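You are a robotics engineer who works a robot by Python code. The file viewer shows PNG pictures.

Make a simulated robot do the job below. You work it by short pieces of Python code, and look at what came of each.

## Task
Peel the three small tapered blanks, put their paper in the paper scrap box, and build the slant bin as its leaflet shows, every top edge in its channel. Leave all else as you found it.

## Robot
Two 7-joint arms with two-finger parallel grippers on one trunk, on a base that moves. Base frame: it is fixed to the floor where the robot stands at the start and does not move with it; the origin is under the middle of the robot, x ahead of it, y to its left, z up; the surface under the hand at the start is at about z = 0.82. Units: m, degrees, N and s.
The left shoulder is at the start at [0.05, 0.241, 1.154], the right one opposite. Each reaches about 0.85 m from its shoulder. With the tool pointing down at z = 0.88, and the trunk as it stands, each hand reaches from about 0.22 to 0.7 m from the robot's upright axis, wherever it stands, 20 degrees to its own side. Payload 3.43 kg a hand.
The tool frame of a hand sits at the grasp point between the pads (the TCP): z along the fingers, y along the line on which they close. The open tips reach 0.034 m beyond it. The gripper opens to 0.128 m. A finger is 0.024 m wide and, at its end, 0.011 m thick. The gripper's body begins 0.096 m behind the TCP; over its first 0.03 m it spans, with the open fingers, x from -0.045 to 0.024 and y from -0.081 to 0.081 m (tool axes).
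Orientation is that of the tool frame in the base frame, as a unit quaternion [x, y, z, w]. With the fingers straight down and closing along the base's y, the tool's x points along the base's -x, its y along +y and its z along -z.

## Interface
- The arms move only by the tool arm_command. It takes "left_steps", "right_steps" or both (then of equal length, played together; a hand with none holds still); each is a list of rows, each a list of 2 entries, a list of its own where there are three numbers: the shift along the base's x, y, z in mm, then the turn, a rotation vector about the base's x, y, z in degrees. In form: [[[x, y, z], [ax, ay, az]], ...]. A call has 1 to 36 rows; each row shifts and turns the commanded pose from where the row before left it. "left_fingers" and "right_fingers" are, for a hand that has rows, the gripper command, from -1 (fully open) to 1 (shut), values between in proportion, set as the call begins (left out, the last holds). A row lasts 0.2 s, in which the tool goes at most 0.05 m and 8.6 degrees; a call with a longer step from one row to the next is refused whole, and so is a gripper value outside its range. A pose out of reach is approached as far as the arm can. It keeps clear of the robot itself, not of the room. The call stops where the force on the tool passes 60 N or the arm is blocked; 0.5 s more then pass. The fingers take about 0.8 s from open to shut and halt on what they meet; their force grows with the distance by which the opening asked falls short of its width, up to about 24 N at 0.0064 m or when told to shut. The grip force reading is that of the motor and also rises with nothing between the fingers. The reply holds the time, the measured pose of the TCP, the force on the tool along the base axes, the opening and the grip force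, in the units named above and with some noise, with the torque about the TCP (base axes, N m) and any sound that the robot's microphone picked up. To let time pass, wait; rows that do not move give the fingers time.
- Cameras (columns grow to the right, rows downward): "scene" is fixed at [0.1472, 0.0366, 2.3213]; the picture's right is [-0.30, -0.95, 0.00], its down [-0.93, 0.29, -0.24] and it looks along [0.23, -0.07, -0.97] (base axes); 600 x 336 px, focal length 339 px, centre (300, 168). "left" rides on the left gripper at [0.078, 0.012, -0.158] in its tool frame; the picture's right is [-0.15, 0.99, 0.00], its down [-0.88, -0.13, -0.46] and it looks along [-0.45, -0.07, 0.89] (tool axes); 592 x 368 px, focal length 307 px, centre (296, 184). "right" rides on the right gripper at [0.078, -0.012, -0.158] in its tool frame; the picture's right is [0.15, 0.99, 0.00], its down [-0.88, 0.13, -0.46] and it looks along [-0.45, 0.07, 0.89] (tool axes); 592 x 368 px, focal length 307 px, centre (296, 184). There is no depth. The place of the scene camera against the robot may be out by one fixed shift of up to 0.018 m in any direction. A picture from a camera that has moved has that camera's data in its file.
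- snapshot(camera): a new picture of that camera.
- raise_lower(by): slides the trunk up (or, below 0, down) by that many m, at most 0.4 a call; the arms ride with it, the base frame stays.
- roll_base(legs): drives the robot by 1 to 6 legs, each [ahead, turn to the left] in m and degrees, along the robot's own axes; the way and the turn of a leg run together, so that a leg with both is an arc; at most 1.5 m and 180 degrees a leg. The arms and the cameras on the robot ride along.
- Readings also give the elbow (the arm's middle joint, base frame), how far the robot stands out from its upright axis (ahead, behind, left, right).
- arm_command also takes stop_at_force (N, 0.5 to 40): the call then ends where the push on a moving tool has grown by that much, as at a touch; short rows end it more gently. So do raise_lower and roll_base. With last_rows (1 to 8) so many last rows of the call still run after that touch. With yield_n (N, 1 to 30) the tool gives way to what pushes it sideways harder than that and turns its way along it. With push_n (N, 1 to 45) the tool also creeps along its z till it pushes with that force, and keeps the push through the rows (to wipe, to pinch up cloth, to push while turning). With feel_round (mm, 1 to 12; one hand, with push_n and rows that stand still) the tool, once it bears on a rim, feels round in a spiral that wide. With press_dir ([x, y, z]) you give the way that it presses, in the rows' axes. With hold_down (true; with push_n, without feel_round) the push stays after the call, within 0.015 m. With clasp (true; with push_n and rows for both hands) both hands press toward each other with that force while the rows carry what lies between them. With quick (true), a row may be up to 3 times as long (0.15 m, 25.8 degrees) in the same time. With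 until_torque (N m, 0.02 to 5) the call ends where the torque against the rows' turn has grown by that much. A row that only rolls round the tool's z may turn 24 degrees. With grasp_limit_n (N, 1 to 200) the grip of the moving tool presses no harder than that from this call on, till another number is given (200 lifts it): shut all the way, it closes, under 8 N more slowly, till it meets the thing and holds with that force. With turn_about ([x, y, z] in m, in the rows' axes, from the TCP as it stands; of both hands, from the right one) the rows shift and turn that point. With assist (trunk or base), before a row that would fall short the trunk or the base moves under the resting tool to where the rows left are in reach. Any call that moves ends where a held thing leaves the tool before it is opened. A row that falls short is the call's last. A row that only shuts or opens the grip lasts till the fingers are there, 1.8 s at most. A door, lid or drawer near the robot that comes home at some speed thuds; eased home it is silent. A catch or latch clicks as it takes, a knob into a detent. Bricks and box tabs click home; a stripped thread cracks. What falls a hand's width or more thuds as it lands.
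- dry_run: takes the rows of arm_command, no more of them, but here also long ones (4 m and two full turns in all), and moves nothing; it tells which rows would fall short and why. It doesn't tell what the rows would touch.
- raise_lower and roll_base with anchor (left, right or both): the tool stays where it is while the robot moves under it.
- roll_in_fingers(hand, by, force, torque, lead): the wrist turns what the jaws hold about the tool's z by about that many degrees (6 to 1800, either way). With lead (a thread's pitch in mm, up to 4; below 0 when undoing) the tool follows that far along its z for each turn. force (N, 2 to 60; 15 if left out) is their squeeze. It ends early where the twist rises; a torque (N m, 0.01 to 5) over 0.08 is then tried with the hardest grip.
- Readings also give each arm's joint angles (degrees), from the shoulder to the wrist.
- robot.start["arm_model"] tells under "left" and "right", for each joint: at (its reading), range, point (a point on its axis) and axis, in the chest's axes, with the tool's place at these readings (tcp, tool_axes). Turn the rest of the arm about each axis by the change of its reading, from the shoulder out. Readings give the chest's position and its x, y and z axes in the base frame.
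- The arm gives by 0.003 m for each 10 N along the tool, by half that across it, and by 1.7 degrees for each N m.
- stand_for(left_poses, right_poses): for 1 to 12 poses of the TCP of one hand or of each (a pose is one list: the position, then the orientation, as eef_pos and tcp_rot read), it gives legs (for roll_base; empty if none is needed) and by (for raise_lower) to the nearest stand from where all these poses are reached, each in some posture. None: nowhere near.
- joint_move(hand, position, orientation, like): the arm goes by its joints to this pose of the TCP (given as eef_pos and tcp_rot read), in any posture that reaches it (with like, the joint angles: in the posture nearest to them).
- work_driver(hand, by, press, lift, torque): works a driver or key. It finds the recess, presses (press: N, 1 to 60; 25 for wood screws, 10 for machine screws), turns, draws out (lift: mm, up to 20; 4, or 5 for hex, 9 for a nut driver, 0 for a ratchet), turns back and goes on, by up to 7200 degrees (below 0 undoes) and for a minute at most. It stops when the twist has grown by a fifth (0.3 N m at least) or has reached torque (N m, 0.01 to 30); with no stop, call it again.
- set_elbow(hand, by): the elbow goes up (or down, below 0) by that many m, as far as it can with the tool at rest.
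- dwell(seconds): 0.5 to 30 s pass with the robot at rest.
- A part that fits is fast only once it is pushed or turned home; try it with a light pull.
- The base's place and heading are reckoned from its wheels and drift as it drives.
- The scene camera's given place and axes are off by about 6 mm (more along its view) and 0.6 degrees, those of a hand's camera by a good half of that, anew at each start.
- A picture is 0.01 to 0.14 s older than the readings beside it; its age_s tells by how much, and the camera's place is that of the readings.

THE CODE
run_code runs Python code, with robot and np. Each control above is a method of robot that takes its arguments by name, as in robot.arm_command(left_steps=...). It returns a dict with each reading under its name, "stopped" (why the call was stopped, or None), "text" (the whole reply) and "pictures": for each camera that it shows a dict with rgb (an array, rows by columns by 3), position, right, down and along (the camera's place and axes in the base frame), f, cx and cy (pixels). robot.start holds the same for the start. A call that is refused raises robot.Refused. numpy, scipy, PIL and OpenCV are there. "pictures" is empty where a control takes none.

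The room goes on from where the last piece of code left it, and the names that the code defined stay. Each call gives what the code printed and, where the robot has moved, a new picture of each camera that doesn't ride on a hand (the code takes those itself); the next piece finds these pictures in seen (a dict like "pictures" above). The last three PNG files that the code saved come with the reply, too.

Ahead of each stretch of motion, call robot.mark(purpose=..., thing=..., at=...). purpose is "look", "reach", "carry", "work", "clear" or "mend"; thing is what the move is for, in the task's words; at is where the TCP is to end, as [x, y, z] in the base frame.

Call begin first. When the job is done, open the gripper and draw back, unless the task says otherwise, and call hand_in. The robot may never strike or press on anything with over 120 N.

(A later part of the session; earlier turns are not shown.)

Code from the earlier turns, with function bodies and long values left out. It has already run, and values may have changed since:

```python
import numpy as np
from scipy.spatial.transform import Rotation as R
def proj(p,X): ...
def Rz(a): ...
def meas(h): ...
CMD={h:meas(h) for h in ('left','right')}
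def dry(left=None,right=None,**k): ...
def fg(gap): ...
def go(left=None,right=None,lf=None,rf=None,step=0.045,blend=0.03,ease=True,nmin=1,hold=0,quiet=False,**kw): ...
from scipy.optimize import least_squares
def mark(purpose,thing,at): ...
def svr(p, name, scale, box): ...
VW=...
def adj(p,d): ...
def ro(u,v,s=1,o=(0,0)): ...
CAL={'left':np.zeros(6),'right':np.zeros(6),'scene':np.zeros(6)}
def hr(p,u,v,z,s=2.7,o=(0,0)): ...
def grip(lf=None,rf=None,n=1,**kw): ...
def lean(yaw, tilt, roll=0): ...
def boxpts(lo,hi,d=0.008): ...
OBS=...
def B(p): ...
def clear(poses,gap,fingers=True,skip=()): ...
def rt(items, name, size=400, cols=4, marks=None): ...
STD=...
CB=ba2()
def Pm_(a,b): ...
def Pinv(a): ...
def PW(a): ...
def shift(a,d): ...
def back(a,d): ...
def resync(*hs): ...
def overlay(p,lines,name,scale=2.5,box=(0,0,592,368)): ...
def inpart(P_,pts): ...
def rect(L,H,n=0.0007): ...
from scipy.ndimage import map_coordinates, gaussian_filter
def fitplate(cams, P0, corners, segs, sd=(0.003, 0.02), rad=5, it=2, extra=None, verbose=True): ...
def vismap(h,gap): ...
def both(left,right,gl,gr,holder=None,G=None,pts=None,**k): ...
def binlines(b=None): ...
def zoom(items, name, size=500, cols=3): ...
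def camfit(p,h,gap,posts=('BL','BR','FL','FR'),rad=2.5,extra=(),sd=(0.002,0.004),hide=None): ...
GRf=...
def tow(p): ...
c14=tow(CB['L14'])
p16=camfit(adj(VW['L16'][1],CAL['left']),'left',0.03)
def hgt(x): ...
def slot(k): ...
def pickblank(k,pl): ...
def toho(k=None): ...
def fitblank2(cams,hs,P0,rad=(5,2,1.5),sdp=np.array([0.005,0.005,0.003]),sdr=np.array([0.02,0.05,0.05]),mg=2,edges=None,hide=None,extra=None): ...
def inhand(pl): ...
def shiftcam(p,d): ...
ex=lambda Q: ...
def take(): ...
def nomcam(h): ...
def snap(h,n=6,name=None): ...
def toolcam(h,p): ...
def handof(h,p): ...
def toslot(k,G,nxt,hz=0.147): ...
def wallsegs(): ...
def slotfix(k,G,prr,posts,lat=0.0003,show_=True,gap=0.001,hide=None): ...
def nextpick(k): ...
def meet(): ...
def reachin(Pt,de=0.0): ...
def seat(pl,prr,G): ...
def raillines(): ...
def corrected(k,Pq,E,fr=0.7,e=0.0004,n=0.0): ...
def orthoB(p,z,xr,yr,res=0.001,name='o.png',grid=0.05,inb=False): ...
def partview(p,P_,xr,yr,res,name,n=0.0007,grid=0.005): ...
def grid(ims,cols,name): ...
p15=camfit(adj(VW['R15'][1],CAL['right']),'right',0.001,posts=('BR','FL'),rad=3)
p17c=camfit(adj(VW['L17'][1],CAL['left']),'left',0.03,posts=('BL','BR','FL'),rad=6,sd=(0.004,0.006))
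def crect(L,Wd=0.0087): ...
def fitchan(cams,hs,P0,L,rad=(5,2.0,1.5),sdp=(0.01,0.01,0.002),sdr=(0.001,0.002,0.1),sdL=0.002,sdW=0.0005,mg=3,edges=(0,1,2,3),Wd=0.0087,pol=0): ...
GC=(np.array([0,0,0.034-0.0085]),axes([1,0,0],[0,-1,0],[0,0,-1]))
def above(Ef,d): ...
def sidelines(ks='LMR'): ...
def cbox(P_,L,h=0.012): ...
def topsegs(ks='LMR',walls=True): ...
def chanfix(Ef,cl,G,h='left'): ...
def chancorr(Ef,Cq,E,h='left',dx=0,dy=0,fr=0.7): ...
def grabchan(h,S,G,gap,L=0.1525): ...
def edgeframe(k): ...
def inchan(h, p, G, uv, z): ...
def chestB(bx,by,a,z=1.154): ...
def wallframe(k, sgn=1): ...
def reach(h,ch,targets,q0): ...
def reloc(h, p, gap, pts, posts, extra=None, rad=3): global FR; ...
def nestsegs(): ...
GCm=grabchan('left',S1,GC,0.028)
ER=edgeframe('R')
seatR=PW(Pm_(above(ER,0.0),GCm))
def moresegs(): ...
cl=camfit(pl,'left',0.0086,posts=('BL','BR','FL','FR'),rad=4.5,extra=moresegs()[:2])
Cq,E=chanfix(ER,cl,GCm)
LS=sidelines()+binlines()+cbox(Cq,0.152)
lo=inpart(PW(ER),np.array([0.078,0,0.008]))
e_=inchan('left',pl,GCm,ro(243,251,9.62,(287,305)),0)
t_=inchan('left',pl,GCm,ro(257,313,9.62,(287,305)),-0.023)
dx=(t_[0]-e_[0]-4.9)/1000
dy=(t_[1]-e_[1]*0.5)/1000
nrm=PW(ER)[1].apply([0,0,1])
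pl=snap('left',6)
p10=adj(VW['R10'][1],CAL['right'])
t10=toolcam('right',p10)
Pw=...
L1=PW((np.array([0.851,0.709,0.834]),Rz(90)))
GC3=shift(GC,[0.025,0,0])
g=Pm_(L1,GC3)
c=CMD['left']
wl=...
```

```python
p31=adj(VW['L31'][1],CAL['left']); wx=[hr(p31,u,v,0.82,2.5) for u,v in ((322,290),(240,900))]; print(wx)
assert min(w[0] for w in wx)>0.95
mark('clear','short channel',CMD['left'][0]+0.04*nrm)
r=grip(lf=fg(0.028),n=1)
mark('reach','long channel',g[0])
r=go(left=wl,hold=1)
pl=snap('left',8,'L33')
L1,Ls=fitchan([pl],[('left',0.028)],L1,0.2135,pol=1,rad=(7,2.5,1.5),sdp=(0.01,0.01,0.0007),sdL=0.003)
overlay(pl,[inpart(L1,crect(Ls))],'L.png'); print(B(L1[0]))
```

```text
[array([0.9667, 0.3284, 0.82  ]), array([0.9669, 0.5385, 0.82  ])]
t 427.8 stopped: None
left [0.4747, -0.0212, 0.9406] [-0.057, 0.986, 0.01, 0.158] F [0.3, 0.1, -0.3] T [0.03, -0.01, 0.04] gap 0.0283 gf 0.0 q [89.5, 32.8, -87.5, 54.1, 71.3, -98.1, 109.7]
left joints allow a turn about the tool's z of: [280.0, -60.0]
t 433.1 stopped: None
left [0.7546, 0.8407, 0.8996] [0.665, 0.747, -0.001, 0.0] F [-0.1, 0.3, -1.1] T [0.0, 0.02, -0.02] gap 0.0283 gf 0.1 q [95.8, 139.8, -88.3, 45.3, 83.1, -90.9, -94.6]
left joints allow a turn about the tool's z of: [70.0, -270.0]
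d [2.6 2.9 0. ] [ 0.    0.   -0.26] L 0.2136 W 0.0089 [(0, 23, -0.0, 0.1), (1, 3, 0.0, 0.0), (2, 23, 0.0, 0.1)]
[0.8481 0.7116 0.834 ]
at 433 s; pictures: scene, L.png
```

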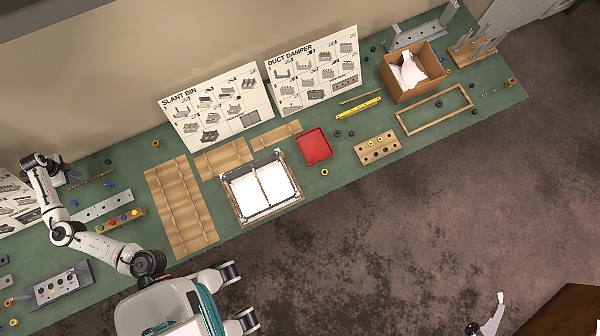

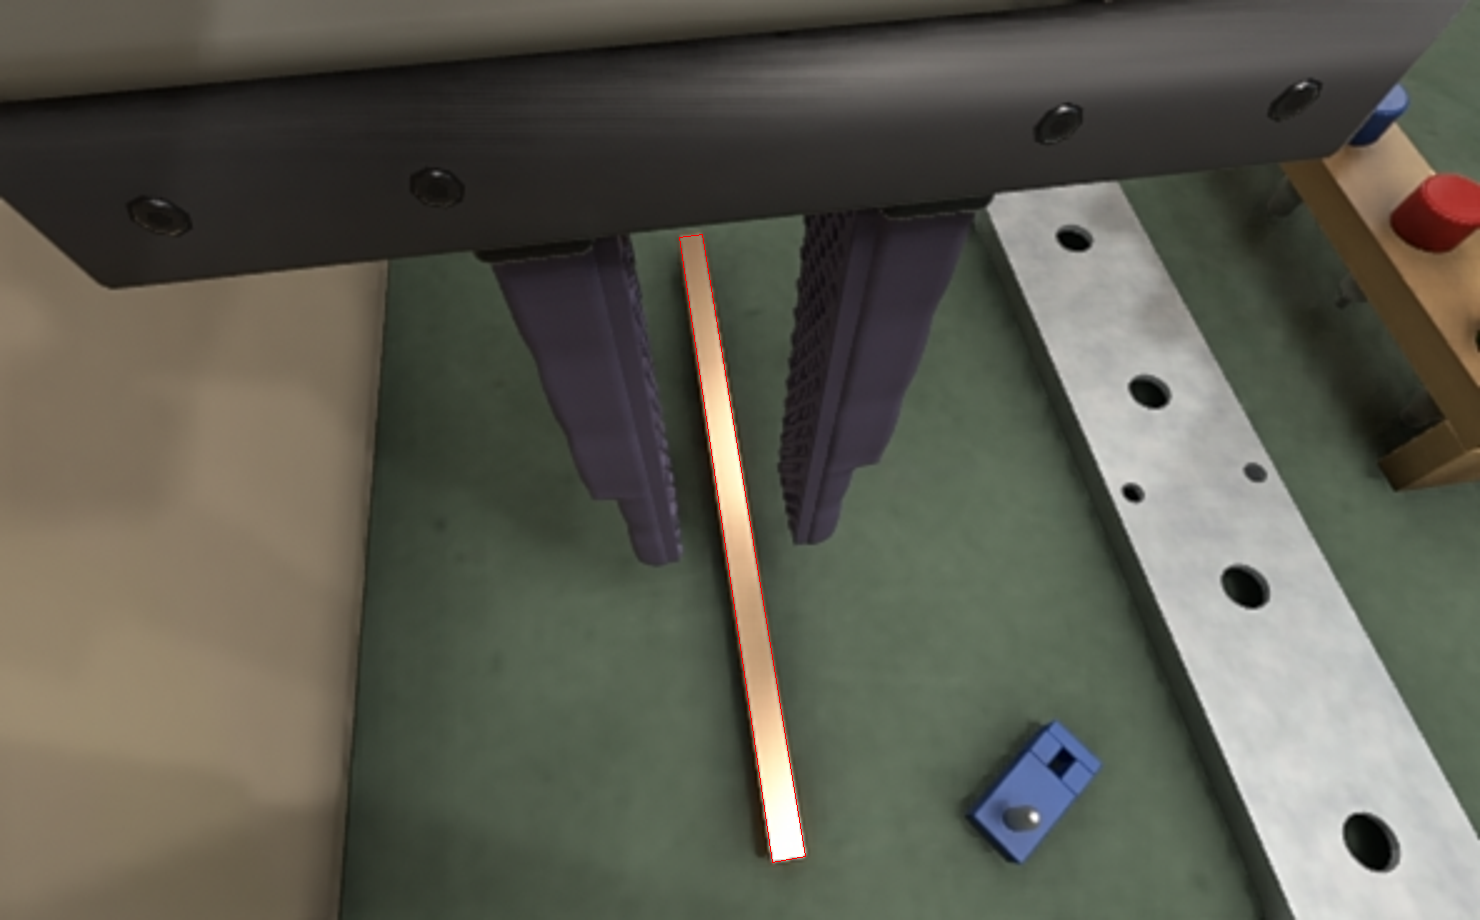

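```python
GCm=grabchan('left',L1,GC3,0.028,L=0.2136); print(GCm[0] if GCm else None)
EF=wallframe('F'); print(EF[0])
seatF=PW(Pm_(above(EF,0.001),GCm)); hovF=PW(Pm_(above(EF,0.032),GCm))
CPL=boxpts((-0.107,-0.0044,-0.012),(0.107,0.0044,0),0.004)
c=CMD['left']
wl=[shift(c,[0,0,0.09]),PW((np.array([0.68,0.45,1.03]),lean(-90,0))),PW((np.array([0.40,0.12,1.03]),lean(-90,0))),back(hovF,0.035),hovF]
both(wl,None,0.0086,0.03,'left',GCm,CPL)
dry(left=wl+[seatF])
```

```text
left cmd-meas mm [-0.1 -0.8 -0.1] deg [ 0.09 -0.08  0.21]
t 435.4 stopped: None
left [0.7526, 0.8415, 0.8607] [0.665, 0.747, 0.0, 0.001] F [0.4, 0.0, -0.8] T [-0.01, -0.01, -0.02] gap 0.0283 gf 0.1 q [100.8, 140.4, -92.3, 44.9, 81.0, -87.4, -95.1]
left joints allow a turn about the tool's z of: [70.0, -270.0]
d [0.4 0.  0.1] [ 0.    0.04 -0.08] L 0.2136 W 0.0088 [(0, 19, 0.0, 0.1), (1, 3, -0.0, 0.0), (2, 19, 0.0, 0.2)]
offset in fingers [0.3742 0.0388 0.1396]
t 436.7 stopped: None
left [0.7505, 0.8419, 0.8605] [0.665, 0.747, 0.0, 0.001] F [-0.3, -0.1, -0.6] T [0.0, -0.02, 0.01] gap 0.0085 gf 23.8 q [100.8, 140.6, -92.3, 45.2, 81.0, -87.4, -95.0]
left joints allow a turn about the tool's z of: [70.0, -270.0]
[ 0.0246 -0.      0.0254]
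[0.3802 0.0374 0.886 ]
23 hands [1.058, 1.058, 1.039, 1.003, 0.967, 0.932, 0.898, 0.865, 0.833, 0.801, 0.765, 0.729, 0.694, 0.66, 0.627, 0.597, 0.567, 0.539, 0.511, 0.486, 0.469, 0.46, 0.458]
part-other ['-', '-', '-', '-', '-', '-', '-', '-', '-', '-', '-', '-', '-', '-', '-', '-', '-', '-', '-', '-', '-', '-', '-'] part {'postFL': 0.008, 'postFR': 0.008, 'postBL': 0.033, 'bench': 0.025, 'frontwall': 0.012, 'sideR': 0.015, 'sideM': 0.0, 'sideL': 0.001, 'leaf3': 0.038}
left {'bench': 0.028, 'frontwall': 0.015, 'sideM': 0.007, 'wall': 0.026} right {}
24 left hand would fall short: row 6, 7, 8, 9, 10, 11, 12, 13, 14, 15, 16, 17, 18, 19, 20 (row 6: joint 2, 5 at its end (1 is at the shoulder); short by 0.005 m and 0.0 degrees; another posture of the arm reaches the last pose; with assist the robot looks for a place from which the rows are in reach)
at 437 s; pictures: scene, L.png
```

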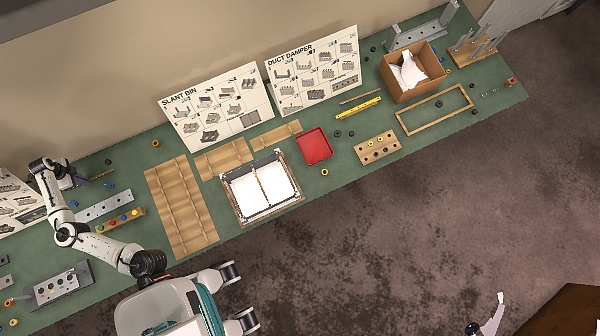

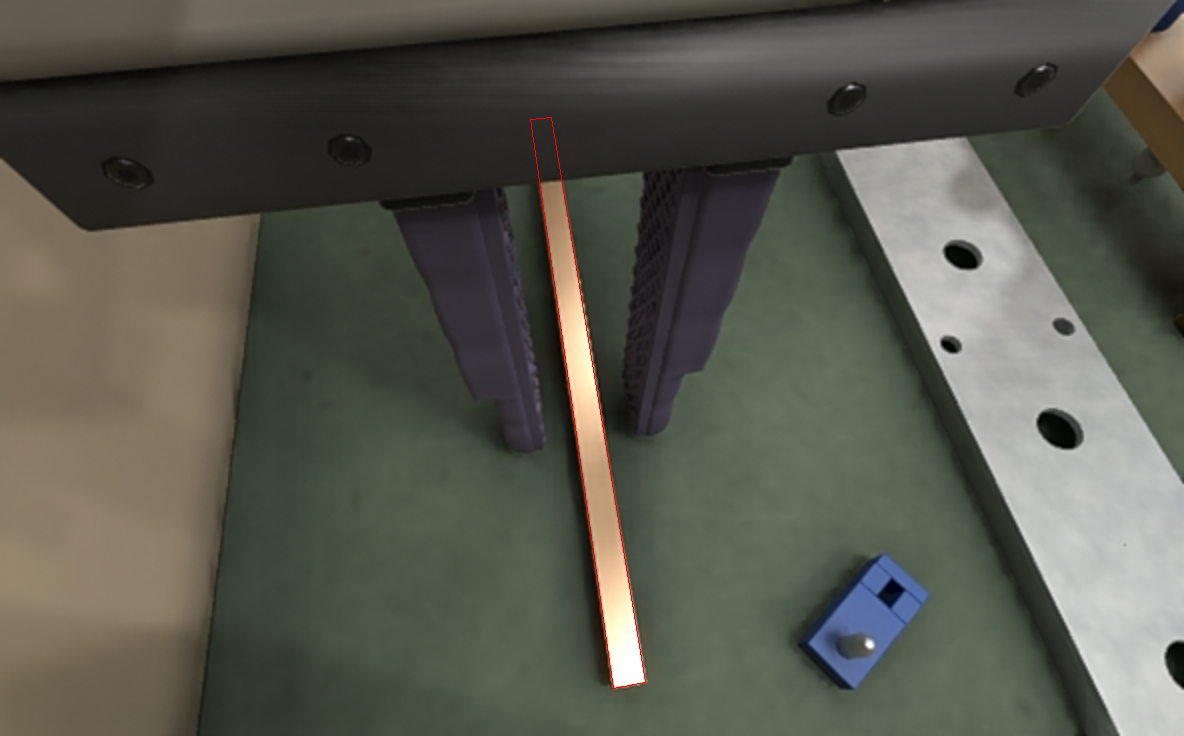

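```python
wl=[shift(c,[0,0,0.09]),PW((np.array([0.83,0.50,1.01]),lean(-90,0))),PW((np.array([0.66,0.23,1.04]),lean(-90,0))),PW((np.array([0.40,0.075,1.02]),lean(-90,0))),back(hovF,0.035),hovF]
both(wl,None,0.0086,0.03,'left',GCm,CPL)
dry(left=wl+[seatF])
```

```text
25 hands [1.058, 1.058, 1.048, 1.026, 1.006, 0.987, 0.97, 0.953, 0.924, 0.893, 0.863, 0.835, 0.807, 0.781, 0.757, 0.725, 0.688, 0.651, 0.614, 0.577, 0.541, 0.504, 0.472, 0.46, 0.458]
part-other ['-', '-', '-', '-', '-', '-', '-', '-', '-', '-', '-', '-', '-', '-', '-', '-', '-', '-', '-', '-', '-', '-', '-', '-', '-'] part {'postFL': 0.008, 'postFR': 0.008, 'postBL': 0.034, 'bench': 0.024, 'frontwall': 0.012, 'sideR': 0.015, 'sideM': 0.0, 'sideL': 0.008, 'leaf3': 0.038}
left {'postBL': 0.037, 'bench': 0.027, 'frontwall': 0.015, 'sideM': 0.007, 'wall': 0.026} right {}
25 every row is in reach
at 437 s; pictures: scene
```

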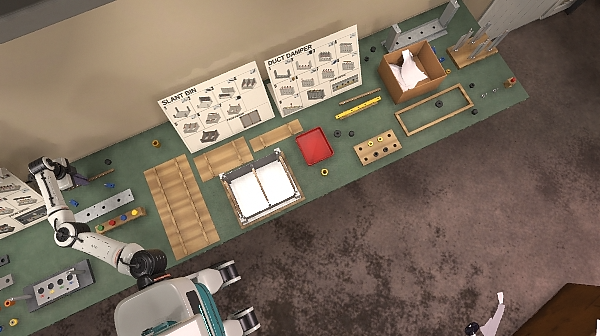

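```python
mark('carry','long channel',seatF[0])
r=go(left=wl,step=0.042,hold=2)
pl=snap('left',8,'L34')
def walllines():
    o=[]
    for k in 'BF':
        o.append(inpart(PW(wallframe(k)),np.array([[-0.119,0,0],[-0.112,0,0],[-0.112,0,0.005],[-0.1107,0,0.005],[-0.1067,0,0],[0.1067,0,0],[0.1107,0,0.005],[0.112,0,0.005],[0.112,0,0],[0.119,0,0]])))
    return o
cl=camfit(pl,'left',0.0086,posts=('BL','BR','FL','FR'),rad=4.5,extra=nestsegs())
Cq,E=chanfix(EF,cl,GCm)
LS=sidelines()+binlines()+walllines()+cbox(Cq,0.213)
overlay(cl,LS,'L.png')
lo=inpart(PW(EF),np.array([0.11,0,0.008]))
zoom([(cl,lo,26,LS),(cl,lo,26,None)],'T.png',cols=2)
```

```text
t 442.4 stopped: None
left [0.3671, 0.1173, 0.9431] [0.664, 0.747, 0.001, 0.002] F [0.1, 0.2, -0.7] T [0.0, 0.01, -0.03] gap 0.0085 gf 23.9 q [79.6, 55.4, -72.6, 103.3, 86.1, -99.9, 46.7]
left joints allow a turn about the tool's z of: [210.0, -120.0]
cam shift mm [-0.9  1.7  0.9] rot [ 0.01 -0.04  0.01] n 19 mad px 0.05
channel in edge frame mm [ 1.6  1.7 33.1] rot [-0.03 -0.01  0.11]
at 442 s; pictures: scene, L.png, T.png
```

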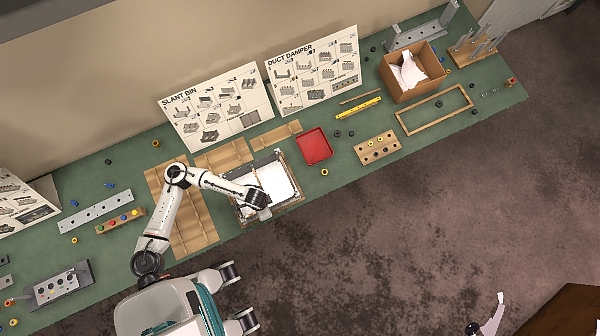

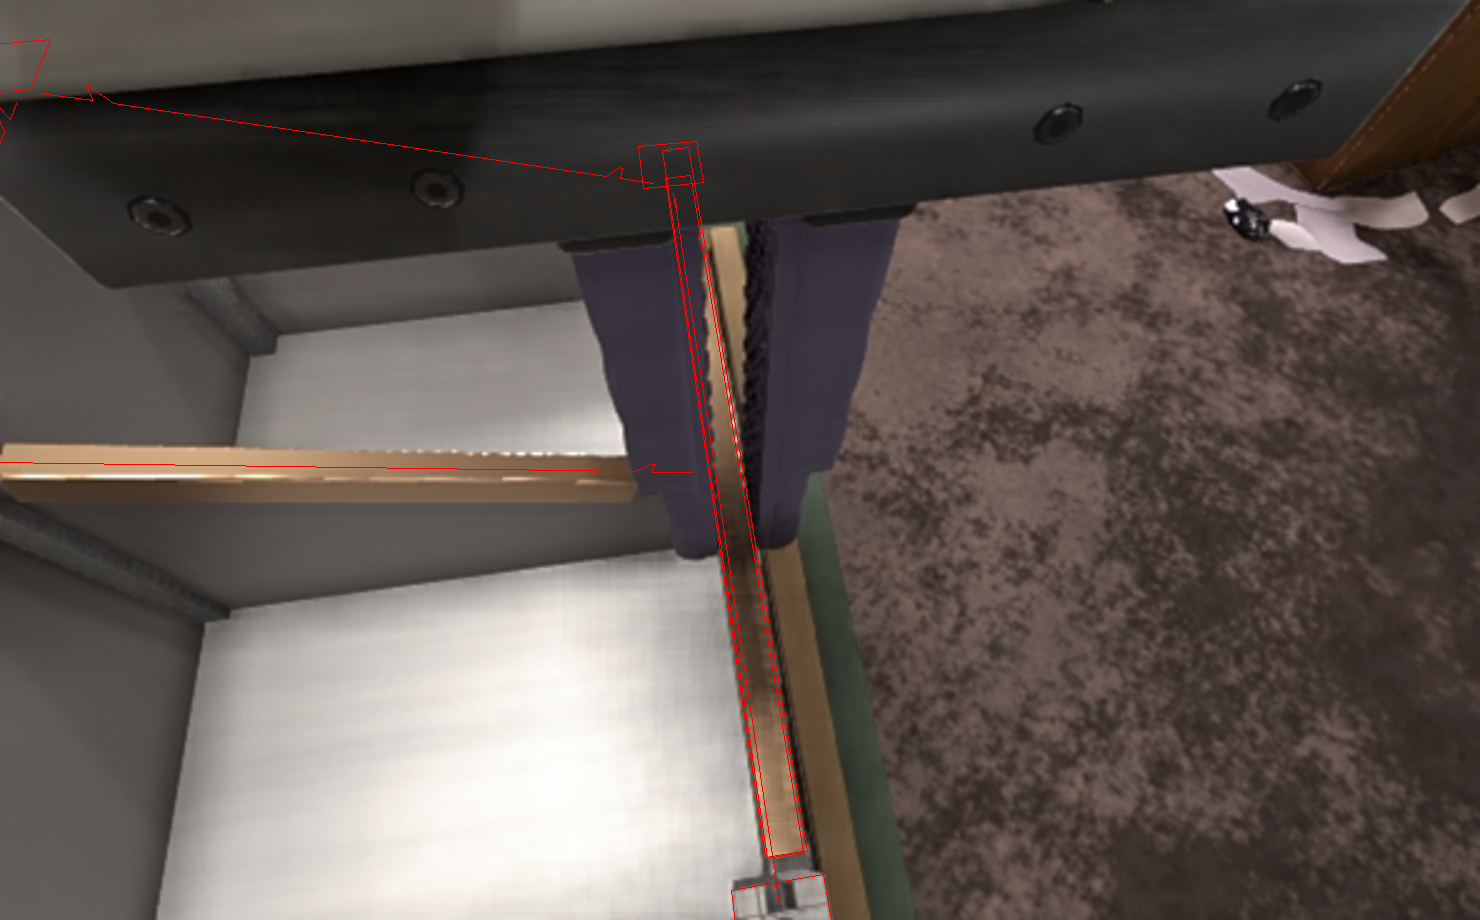

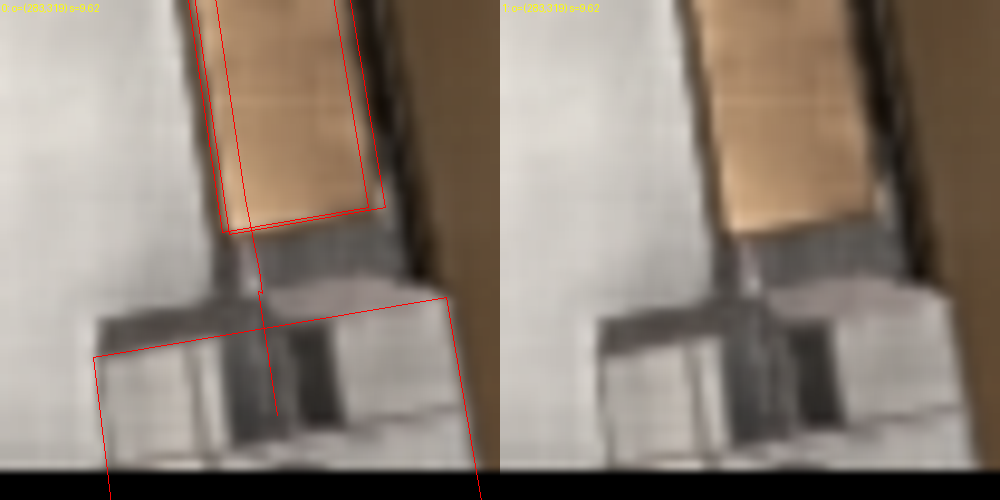

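```python
e_=inchan('left',pl,GCm,ro(302,224,9.62,(283,319)),0); t_=inchan('left',pl,GCm,ro(256,297,9.62,(283,319)),-0.028); print(e_,t_)
c=chancorr(EF,Cq,E,dx=0.0002,dy=-0.0004); print((c[0]-CMD['left'][0])*1000)
mark('work','long channel',seatF[0])
r=go(left=[shift(c,[0,0,-0.007]),shift(c,[0,0,-0.037])],step=0.004,blend=0.002,ease=False,stop_at_force=12,hold=1)
print('travel',(meas('left')[0]-c[0])*1000)
pl=snap('left',6); zoom([(pl,lo,26,None),(pl,lo-[0,0.1,0],150,None)],'T.png',cols=2,size=700)
```

```text
[106.5936  -0.345    0.    ] [110.5663  -2.3445 -28.    ]
[ 2.2841 -1.1058 -0.0036]
t 444.8 stopped: None
left [0.3691, 0.1165, 0.9102] [0.664, 0.747, 0.001, 0.002] F [-0.9, 2.8, 7.6] T [0.06, 0.04, 0.04] gap 0.0085 gf 24.0 q [75.9, 55.7, -73.8, 102.8, 83.2, -96.1, 45.7]
left joints allow a turn about the tool's z of: [210.0, -120.0]
heard: snap
travel [ -0.6638   1.0044 -33.1568]
at 445 s; pictures: scene, T.png
```

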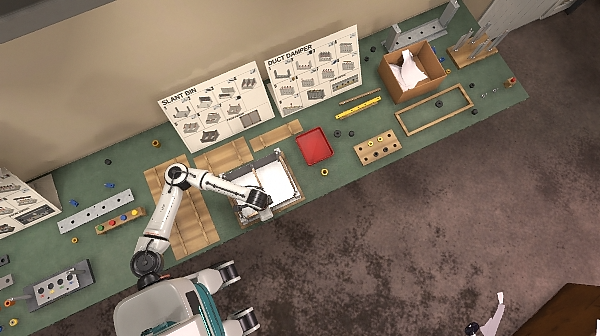

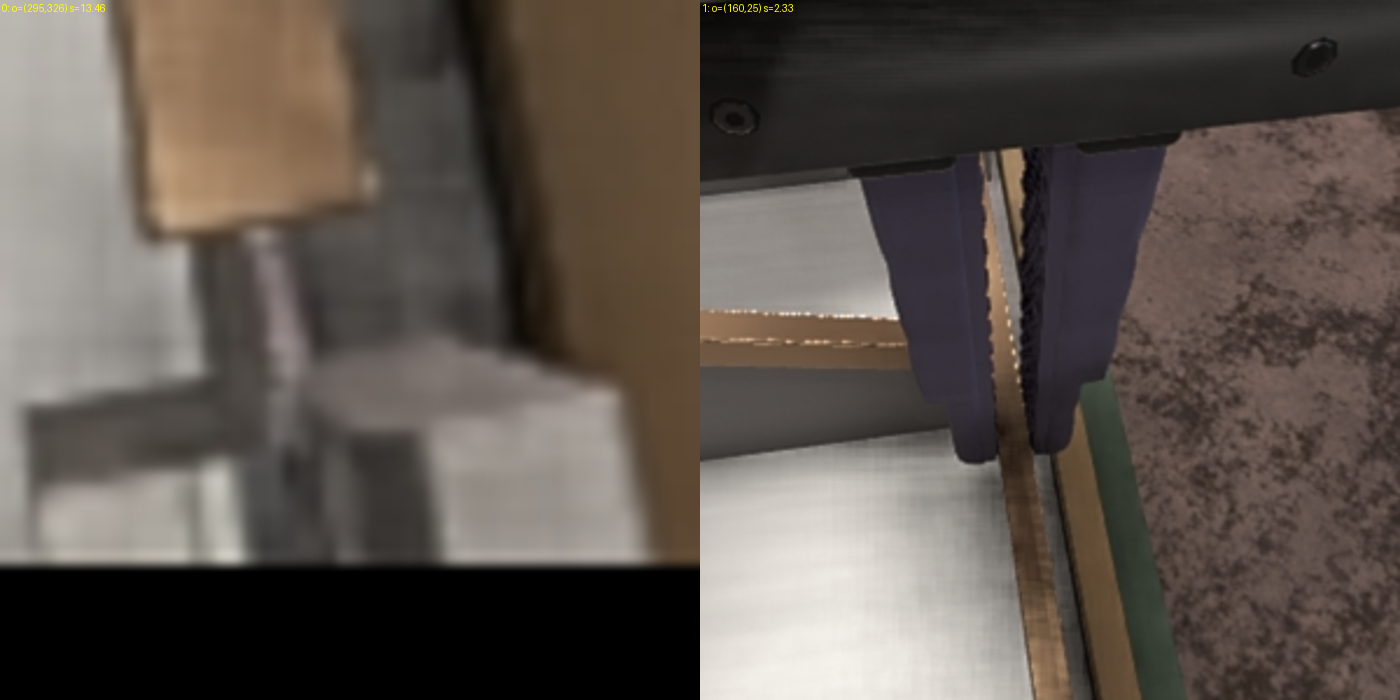

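```python
p18=camfit(adj(VW['R18'][1],CAL['right']),'right',0.001,posts=('BR','BL','FR'),rad=3) if False else None
rt([(p15,32,255,22),(p16,552,243,16),(c14,87,128,16),(p17c,171,342,12)],'T.png',size=390,cols=4)
for k,(h,p) in VW.items():
    if k in ('L1','L2','L3'): print(k,h)
svr(CB['L1'],'L.png',2.5,(0,0,592,368))
```

```text
L1 left
L2 left
L3 left
at 445 s; pictures: T.png, L.png
```

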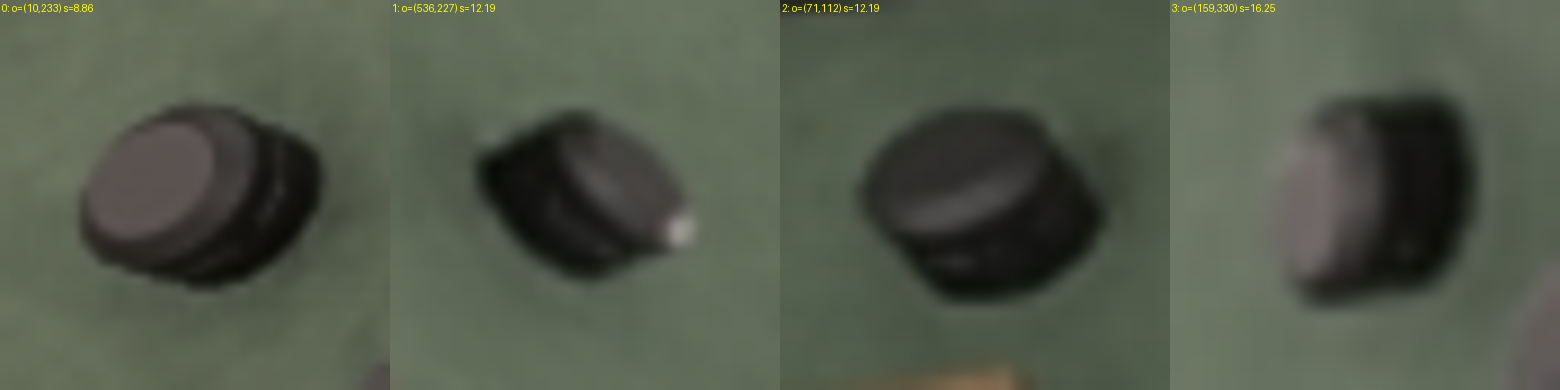

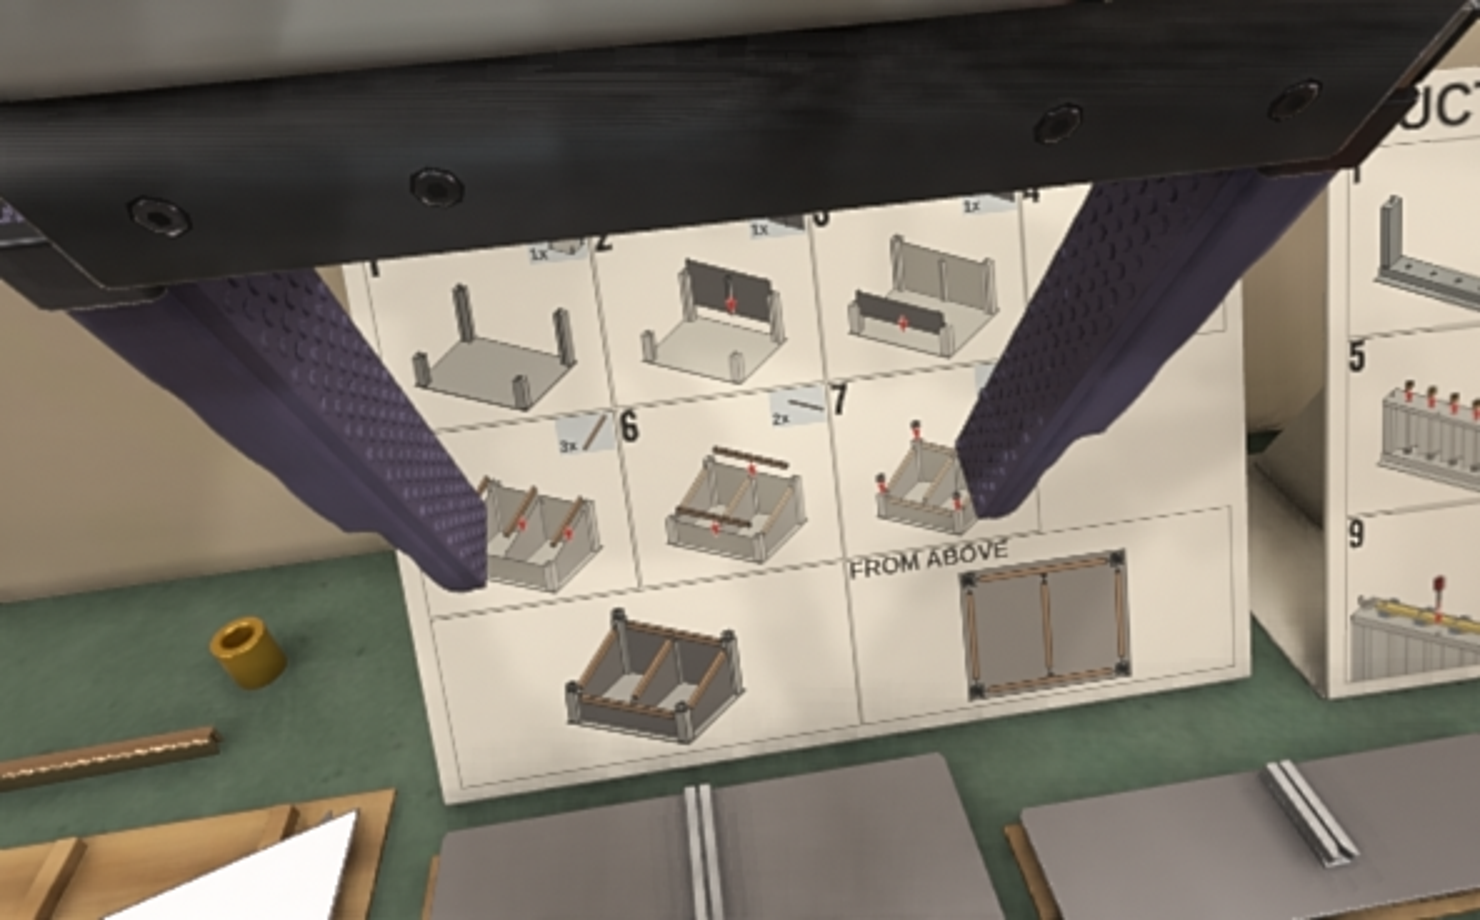

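```python
from scipy.spatial import ConvexHull
th=np.linspace(0,2*np.pi,72,endpoint=False); CI=np.stack([np.cos(th),np.sin(th),0*th],1)
def cappts(r,h,ch=0.003): return np.vstack([CI*r,CI*r+[0,0,h-ch],CI*(r-ch)+[0,0,h]])
def hull(p,P_,r,h):
    uv=proj(p,inpart(P_,cappts(r,h))); H_=ConvexHull(uv); return uv[H_.vertices],H_.equations
def fitcap(cams,hs,P0,r=0.0115,h=0.017,sdp=(0.02,0.02,0.001),sdr=0.0001,sdh=0.0001,rad=(8,3,1.5),mg=3,verbose=True):
    vms=[vismap(a,g) for a,g in hs]; x=np.zeros(5)
    ims=[gaussian_filter(p['rgb'][...,1].astype(float),0.6) for p in cams]
    for rd in rad:
        E=[]
        for p,vm,im in zip(cams,vms,ims):
            V,eq=hull(p,shift(P0,x[:3]),r+x[3],h+x[4]); c=V.mean(0); pts=[]
            for a in np.linspace(0,2*np.pi,48,endpoint=False):
                d=np.array([np.cos(a),np.sin(a)]); den=eq[:,:2]@d; t=np.min(np.where(den>1e-6,-(eq[:,:2]@c+eq[:,2])/np.maximum(den,1e-6),1e9))
                s=np.arange(max(t-rd,1),t+rd,0.1); q=c+s[:,None]*d
                if q.min()<2 or q[:,0].max()>589 or q[:,1].max()>365: continue
                g=np.gradient(map_coordinates(im,[q[:,1]-0.5,q[:,0]-0.5],order=3))*10; i=g.argmax()
                if 0<i<len(s)-1 and g[i]>4 and vm[int(368-q[i,1]),int(592-q[i,0])]>mg: pts.append(q[i])
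            E.append(np.array(pts))
        def f(x):
            o=[]
            for p,pts in zip(cams,E):
                V,eq=hull(p,shift(P0,x[:3]),r+x[3],h+x[4]); o.append((pts@eq[:,:2].T+eq[:,2]).max(1)/0.4)
            return np.concatenate(o+[x[:3]/sdp,[x[3]/sdr,x[4]/sdh]])
        s=least_squares(f,x,x_scale=0.001,loss='soft_l1',diff_step=None); x=s.x
    if verbose: print('d',(x[:3]*1000).round(1),'r %.4f h %.4f'%(r+x[3],h+x[4]),'n',[len(e) for e in E],'mad',np.median(np.abs(s.fun[:-5])*0.4).round(2))
    return shift(P0,x[:3]),r+x[3],h+x[4]
def capl(P_,r=0.0115,h=0.017): 
    C=np.vstack([CI,CI[:1]]); return [inpart(P_,C*r),inpart(P_,C*r+[0,0,h-0.003]),inpart(P_,C*(r-0.003)+[0,0,h])]
STD[4]=None
FR3={'o':np.array([-0.0026,0.0066,0.]),'a':6.454440566106792}
def bcam(p,F): 
    Rm=Rz(-F['a']); return dict(p,position=Rm.apply(p['position']-F['o']),right=Rm.apply(p['right']),down=Rm.apply(p['down']),along=Rm.apply(p['along']))
b15,b16,b17=[bcam(p,FR3) for p in (p15,p16,p17c)]
I_=R.identity()
K2,rc,hc=fitcap([b15,b16,b17],[('right',0.001),('left',0.03),('left',0.03)],(np.array([0.533,-0.44,0.82]),I_),sdr=0.003,sdh=0.003); print(K2[0])
K1,_,_=fitcap([CB['L14']],[('left',0.034)],(np.array([0.895,0.616,0.82]),I_),rc,hc); print(K1[0])
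zoom([(b15,K2[0],22,capl(K2,rc,hc)),(b16,K2[0],16,capl(K2,rc,hc)),(b17,K2[0],12,capl(K2,rc,hc)),(CB['L14'],K1[0],16,capl(K1,rc,hc))],'T.png',size=390,cols=4)
```

```text
d [-0.2 -2.9  0.7] r 0.0122 h 0.0161 n [48, 47, 48] mad 0.11
[ 0.5328 -0.4429  0.8207]
d [ 1.6  3.7 -0. ] r 0.0122 h 0.0161 n [30] mad 0.09
[0.8966 0.6197 0.82  ]
at 445 s; pictures: T.png
```

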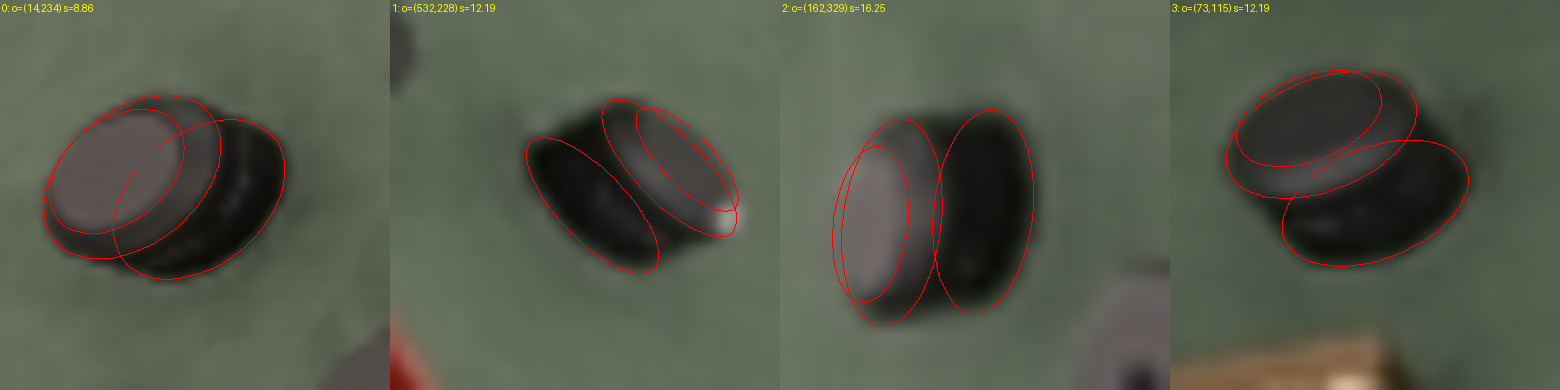

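```python
RC,HC=0.012,0.0163
OBS['wall']=((0.965,-1.3,0.82),(1.0,2,2))
def capgrip(yaw,tilt,tip=0.0045):
    rot=lean(yaw,tilt); return (np.array([0,0,tip])-rot.apply([0,0,0.034]),rot)
GK=capgrip(0,8); K1=(np.array([0.8966,0.6197,0.8205]),I_); g=PW(Pm_(K1,GK))
c=CMD['left']
wl=[shift(c,[0,0,0.09]),PW((np.array([0.50,0.14,1.035]),lean(-80,0))),PW((np.array([0.78,0.40,1.01]),lean(-30,5))),back(g,0.10),back(g,0.045)]
both(wl,None,0.042,0.03); print(clear([g],0.042)); dry(left=wl+[g])
```

```text
22 hands [0.459, 0.463, 0.485, 0.521, 0.556, 0.59, 0.621, 0.652, 0.685, 0.719, 0.754, 0.791, 0.821, 0.851, 0.877, 0.899, 0.921, 0.946, 0.972, 0.996, 1.001, 1.002]
left {'postBL': 0.036, 'frontwall': 0.016, 'sideM': 0.005} right {}
{'bench': 0.003}
23 every row is in reach
at 445 s; pictures: scene
```

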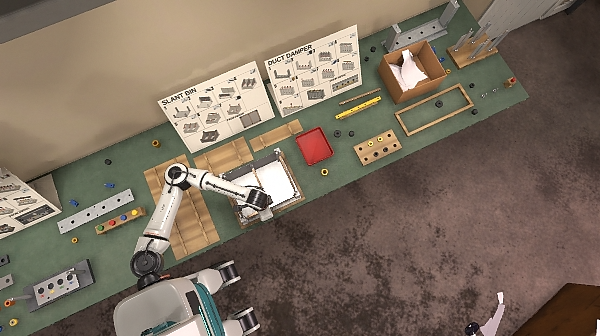

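```python
mark('clear','long channel',CMD['left'][0]+[0,0,0.06])
r=grip(lf=fg(0.042),n=1)
mark('reach','cap',g[0])
r=go(left=wl,hold=1)
pl=snap('left',8,'L35')
Kw,_,_=fitcap([pl],[('left',0.042)],PW(K1),RC,HC,sdp=(0.02,0.02,0.002),sdr=0.0002); print(B(Kw[0]))
overlay(pl,capl(Kw,RC,HC),'L.png')
```

```text
t 446.0 stopped: None
left [0.3692, 0.1165, 0.9102] [0.664, 0.747, 0.001, 0.002] F [0.9, 0.6, -0.7] T [-0.01, -0.03, 0.0] gap 0.0427 gf 0.1 q [75.9, 55.7, -73.7, 102.9, 83.2, -96.2, 45.8]
left joints allow a turn about the tool's z of: [210.0, -120.0]
t 450.9 stopped: None
left [0.8018, 0.7307, 0.9025] [-0.061, 0.996, 0.006, 0.067] F [-0.2, 1.1, 0.7] T [0.07, -0.01, 0.02] gap 0.0427 gf 0.0 q [94.4, 138.3, -91.5, 65.0, 83.9, -82.6, 17.3]
left joints allow a turn about the tool's z of: [190.0, -160.0]
d [-1.  -2.1  0.5] r 0.0124 h 0.0163 n [48] mad 0.09
[0.8953 0.6177 0.821 ]
at 451 s; pictures: scene, L.png
```

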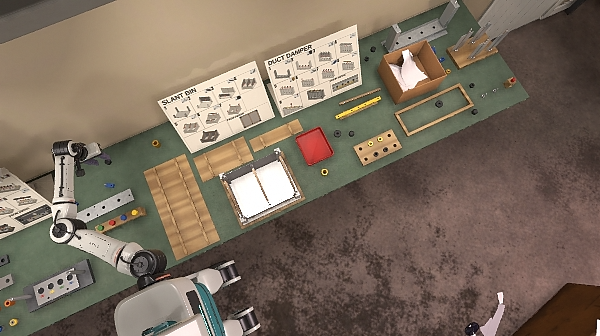

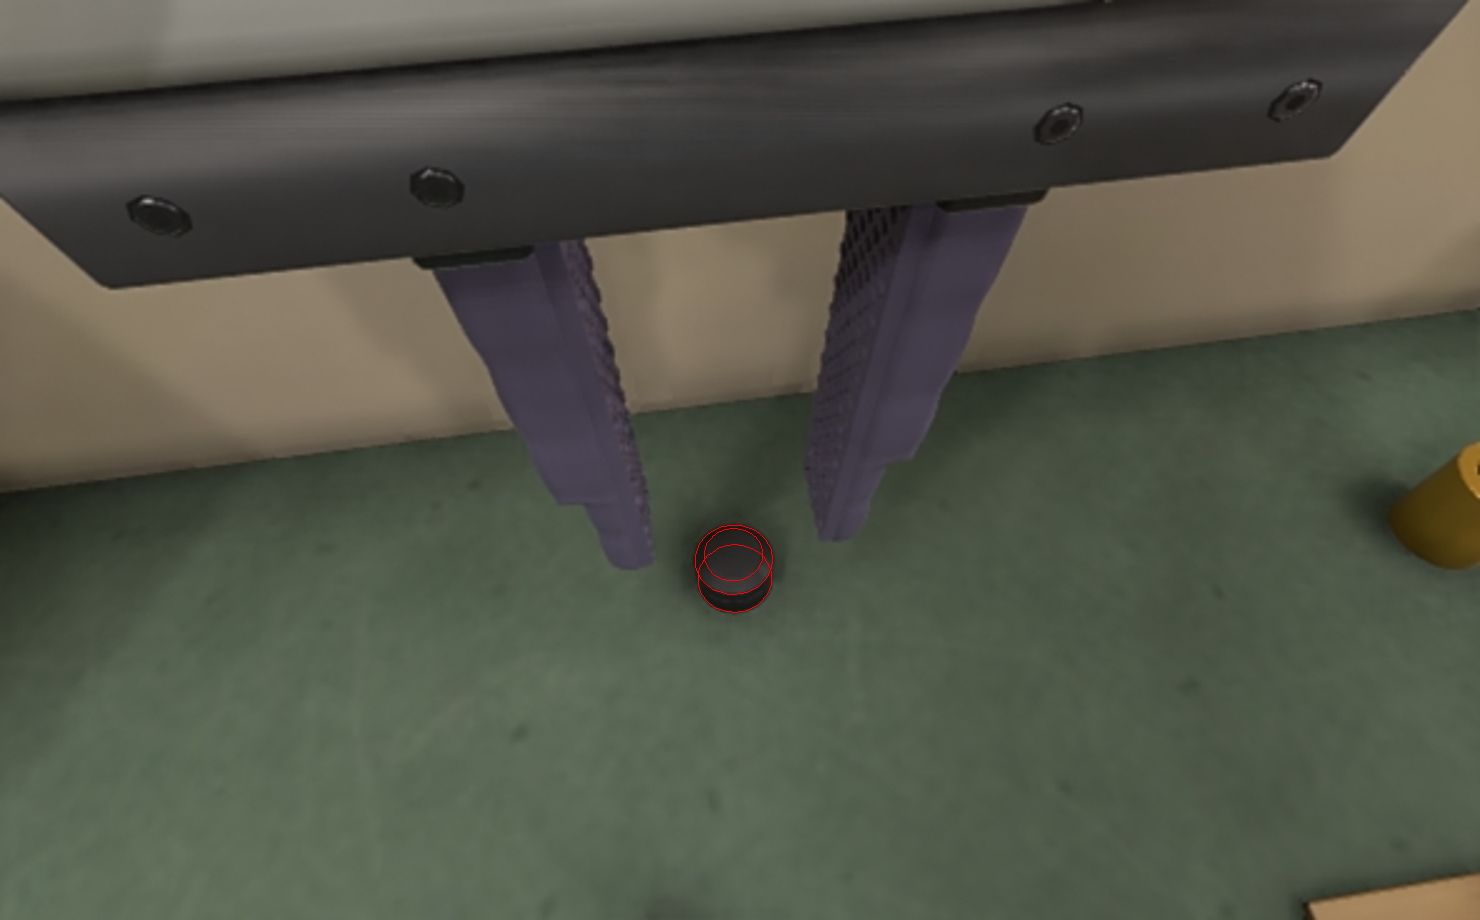

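```python
import inspect
pL=snap('left',6)
overlay(pL,capl(Kw,RC,HC),'L.png',2)
ps=robot.snapshot(camera='scene')['pictures']['scene']
from PIL import Image
Image.fromarray(ps['rgb']).resize((1800,1008),Image.LANCZOS).save('S.png')
print(meas('left'),CMD['left'],Pm_(Kw,GK))
```

```text
(array([0.8018, 0.7307, 0.9025]), Rotation.from_matrix(array([[-0.9836, -0.1223,  0.1327],
                            [-0.1207,  0.9925,  0.0201],
                            [-0.1342,  0.0038, -0.991 ]]))) (array([0.8025, 0.7306, 0.9032]), Rotation.from_matrix(array([[-0.9832, -0.1194,  0.1382],
                            [-0.1183,  0.9928,  0.0166],
                            [-0.1392, -0.    , -0.9903]]))) (array([0.8077, 0.7292, 0.8591]), Rotation.from_matrix(array([[-0.9832, -0.1194,  0.1382],
                            [-0.1183,  0.9928,  0.0166],
                            [-0.1392,  0.    , -0.9903]])))
at 451 s; pictures: L.png, S.png
```

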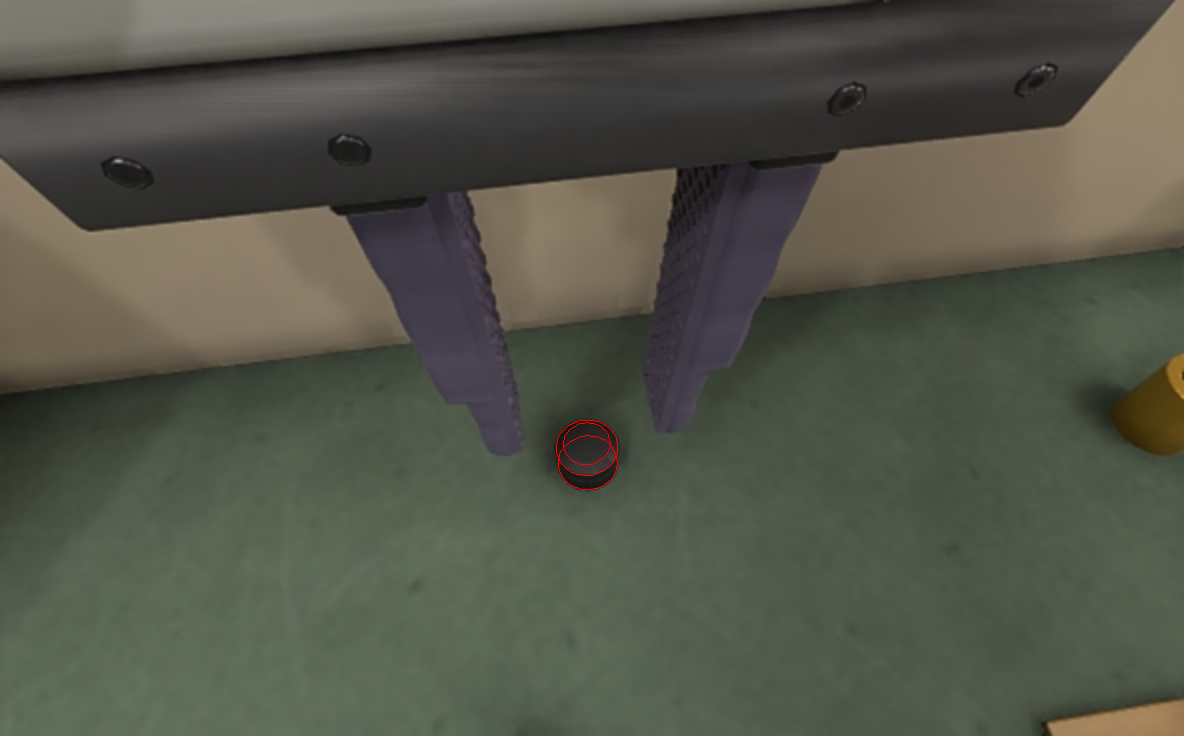

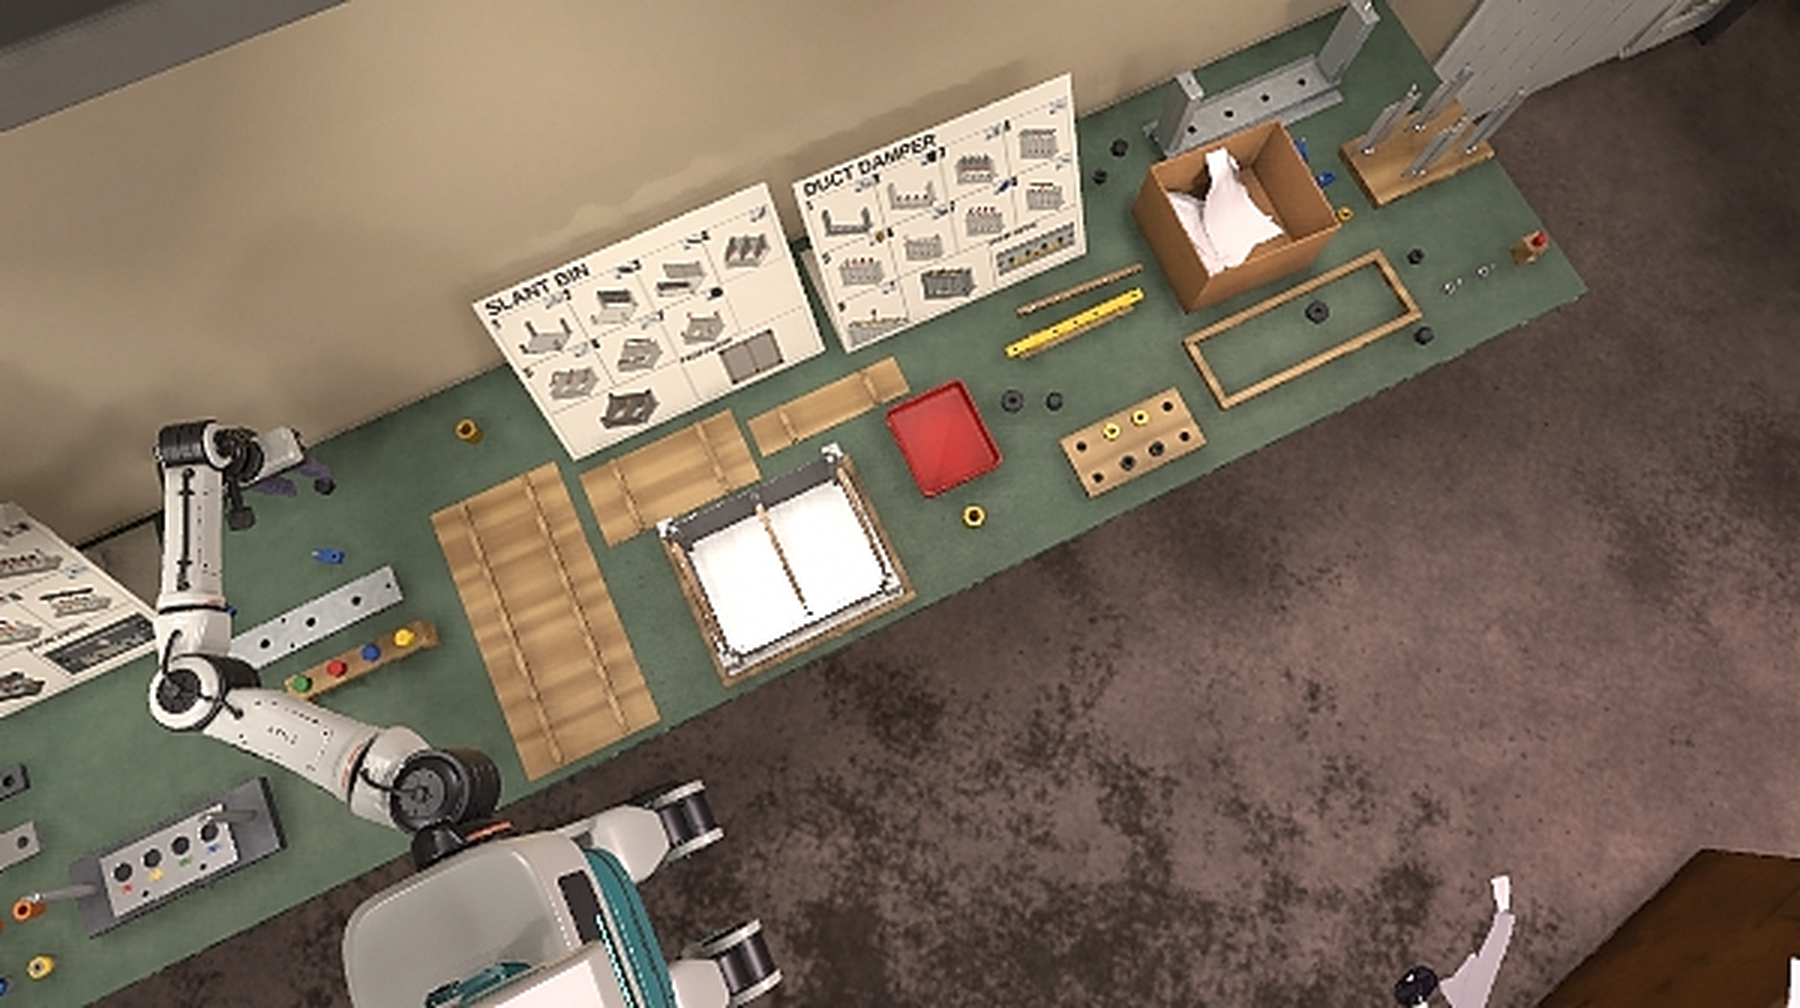

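```python
resync('left'); g=Pm_(Kw,GK)
mark('reach','cap',g[0])
r=go(left=[g],step=0.02,stop_at_force=3.5)
p1=snap('left',6)
Ki,r_,h_=fitcap([toolcam('left',p1)],[('left',0.042)],Pinv(GK),RC,HC,sdp=(0.01,0.01,0.003))
print(Pm_(GK,Ki)[0]*1000)
overlay(toolcam('left',p1),capl(Ki,RC,HC),'L.png',4,(180,90,420,290))
```

```text
left cmd-meas mm [ 0.7 -0.1  0.7] deg [-0.18 -0.31 -0.16]
t 453.1 stopped: None
left [0.8076, 0.7292, 0.8592] [-0.061, 0.995, 0.006, 0.073] F [-0.9, -0.2, 1.3] T [-0.02, 0.01, 0.03] gap 0.0427 gf 0.0 q [99.3, 137.3, -97.7, 62.5, 82.1, -77.8, 16.5]
left joints allow a turn about the tool's z of: [180.0, -160.0]
d [ 1.4  1.6 -0.4] r 0.0120 h 0.0163 n [30] mad 0.11
[-1.4108  1.5695  0.1604]
at 453 s; pictures: scene, L.png
```

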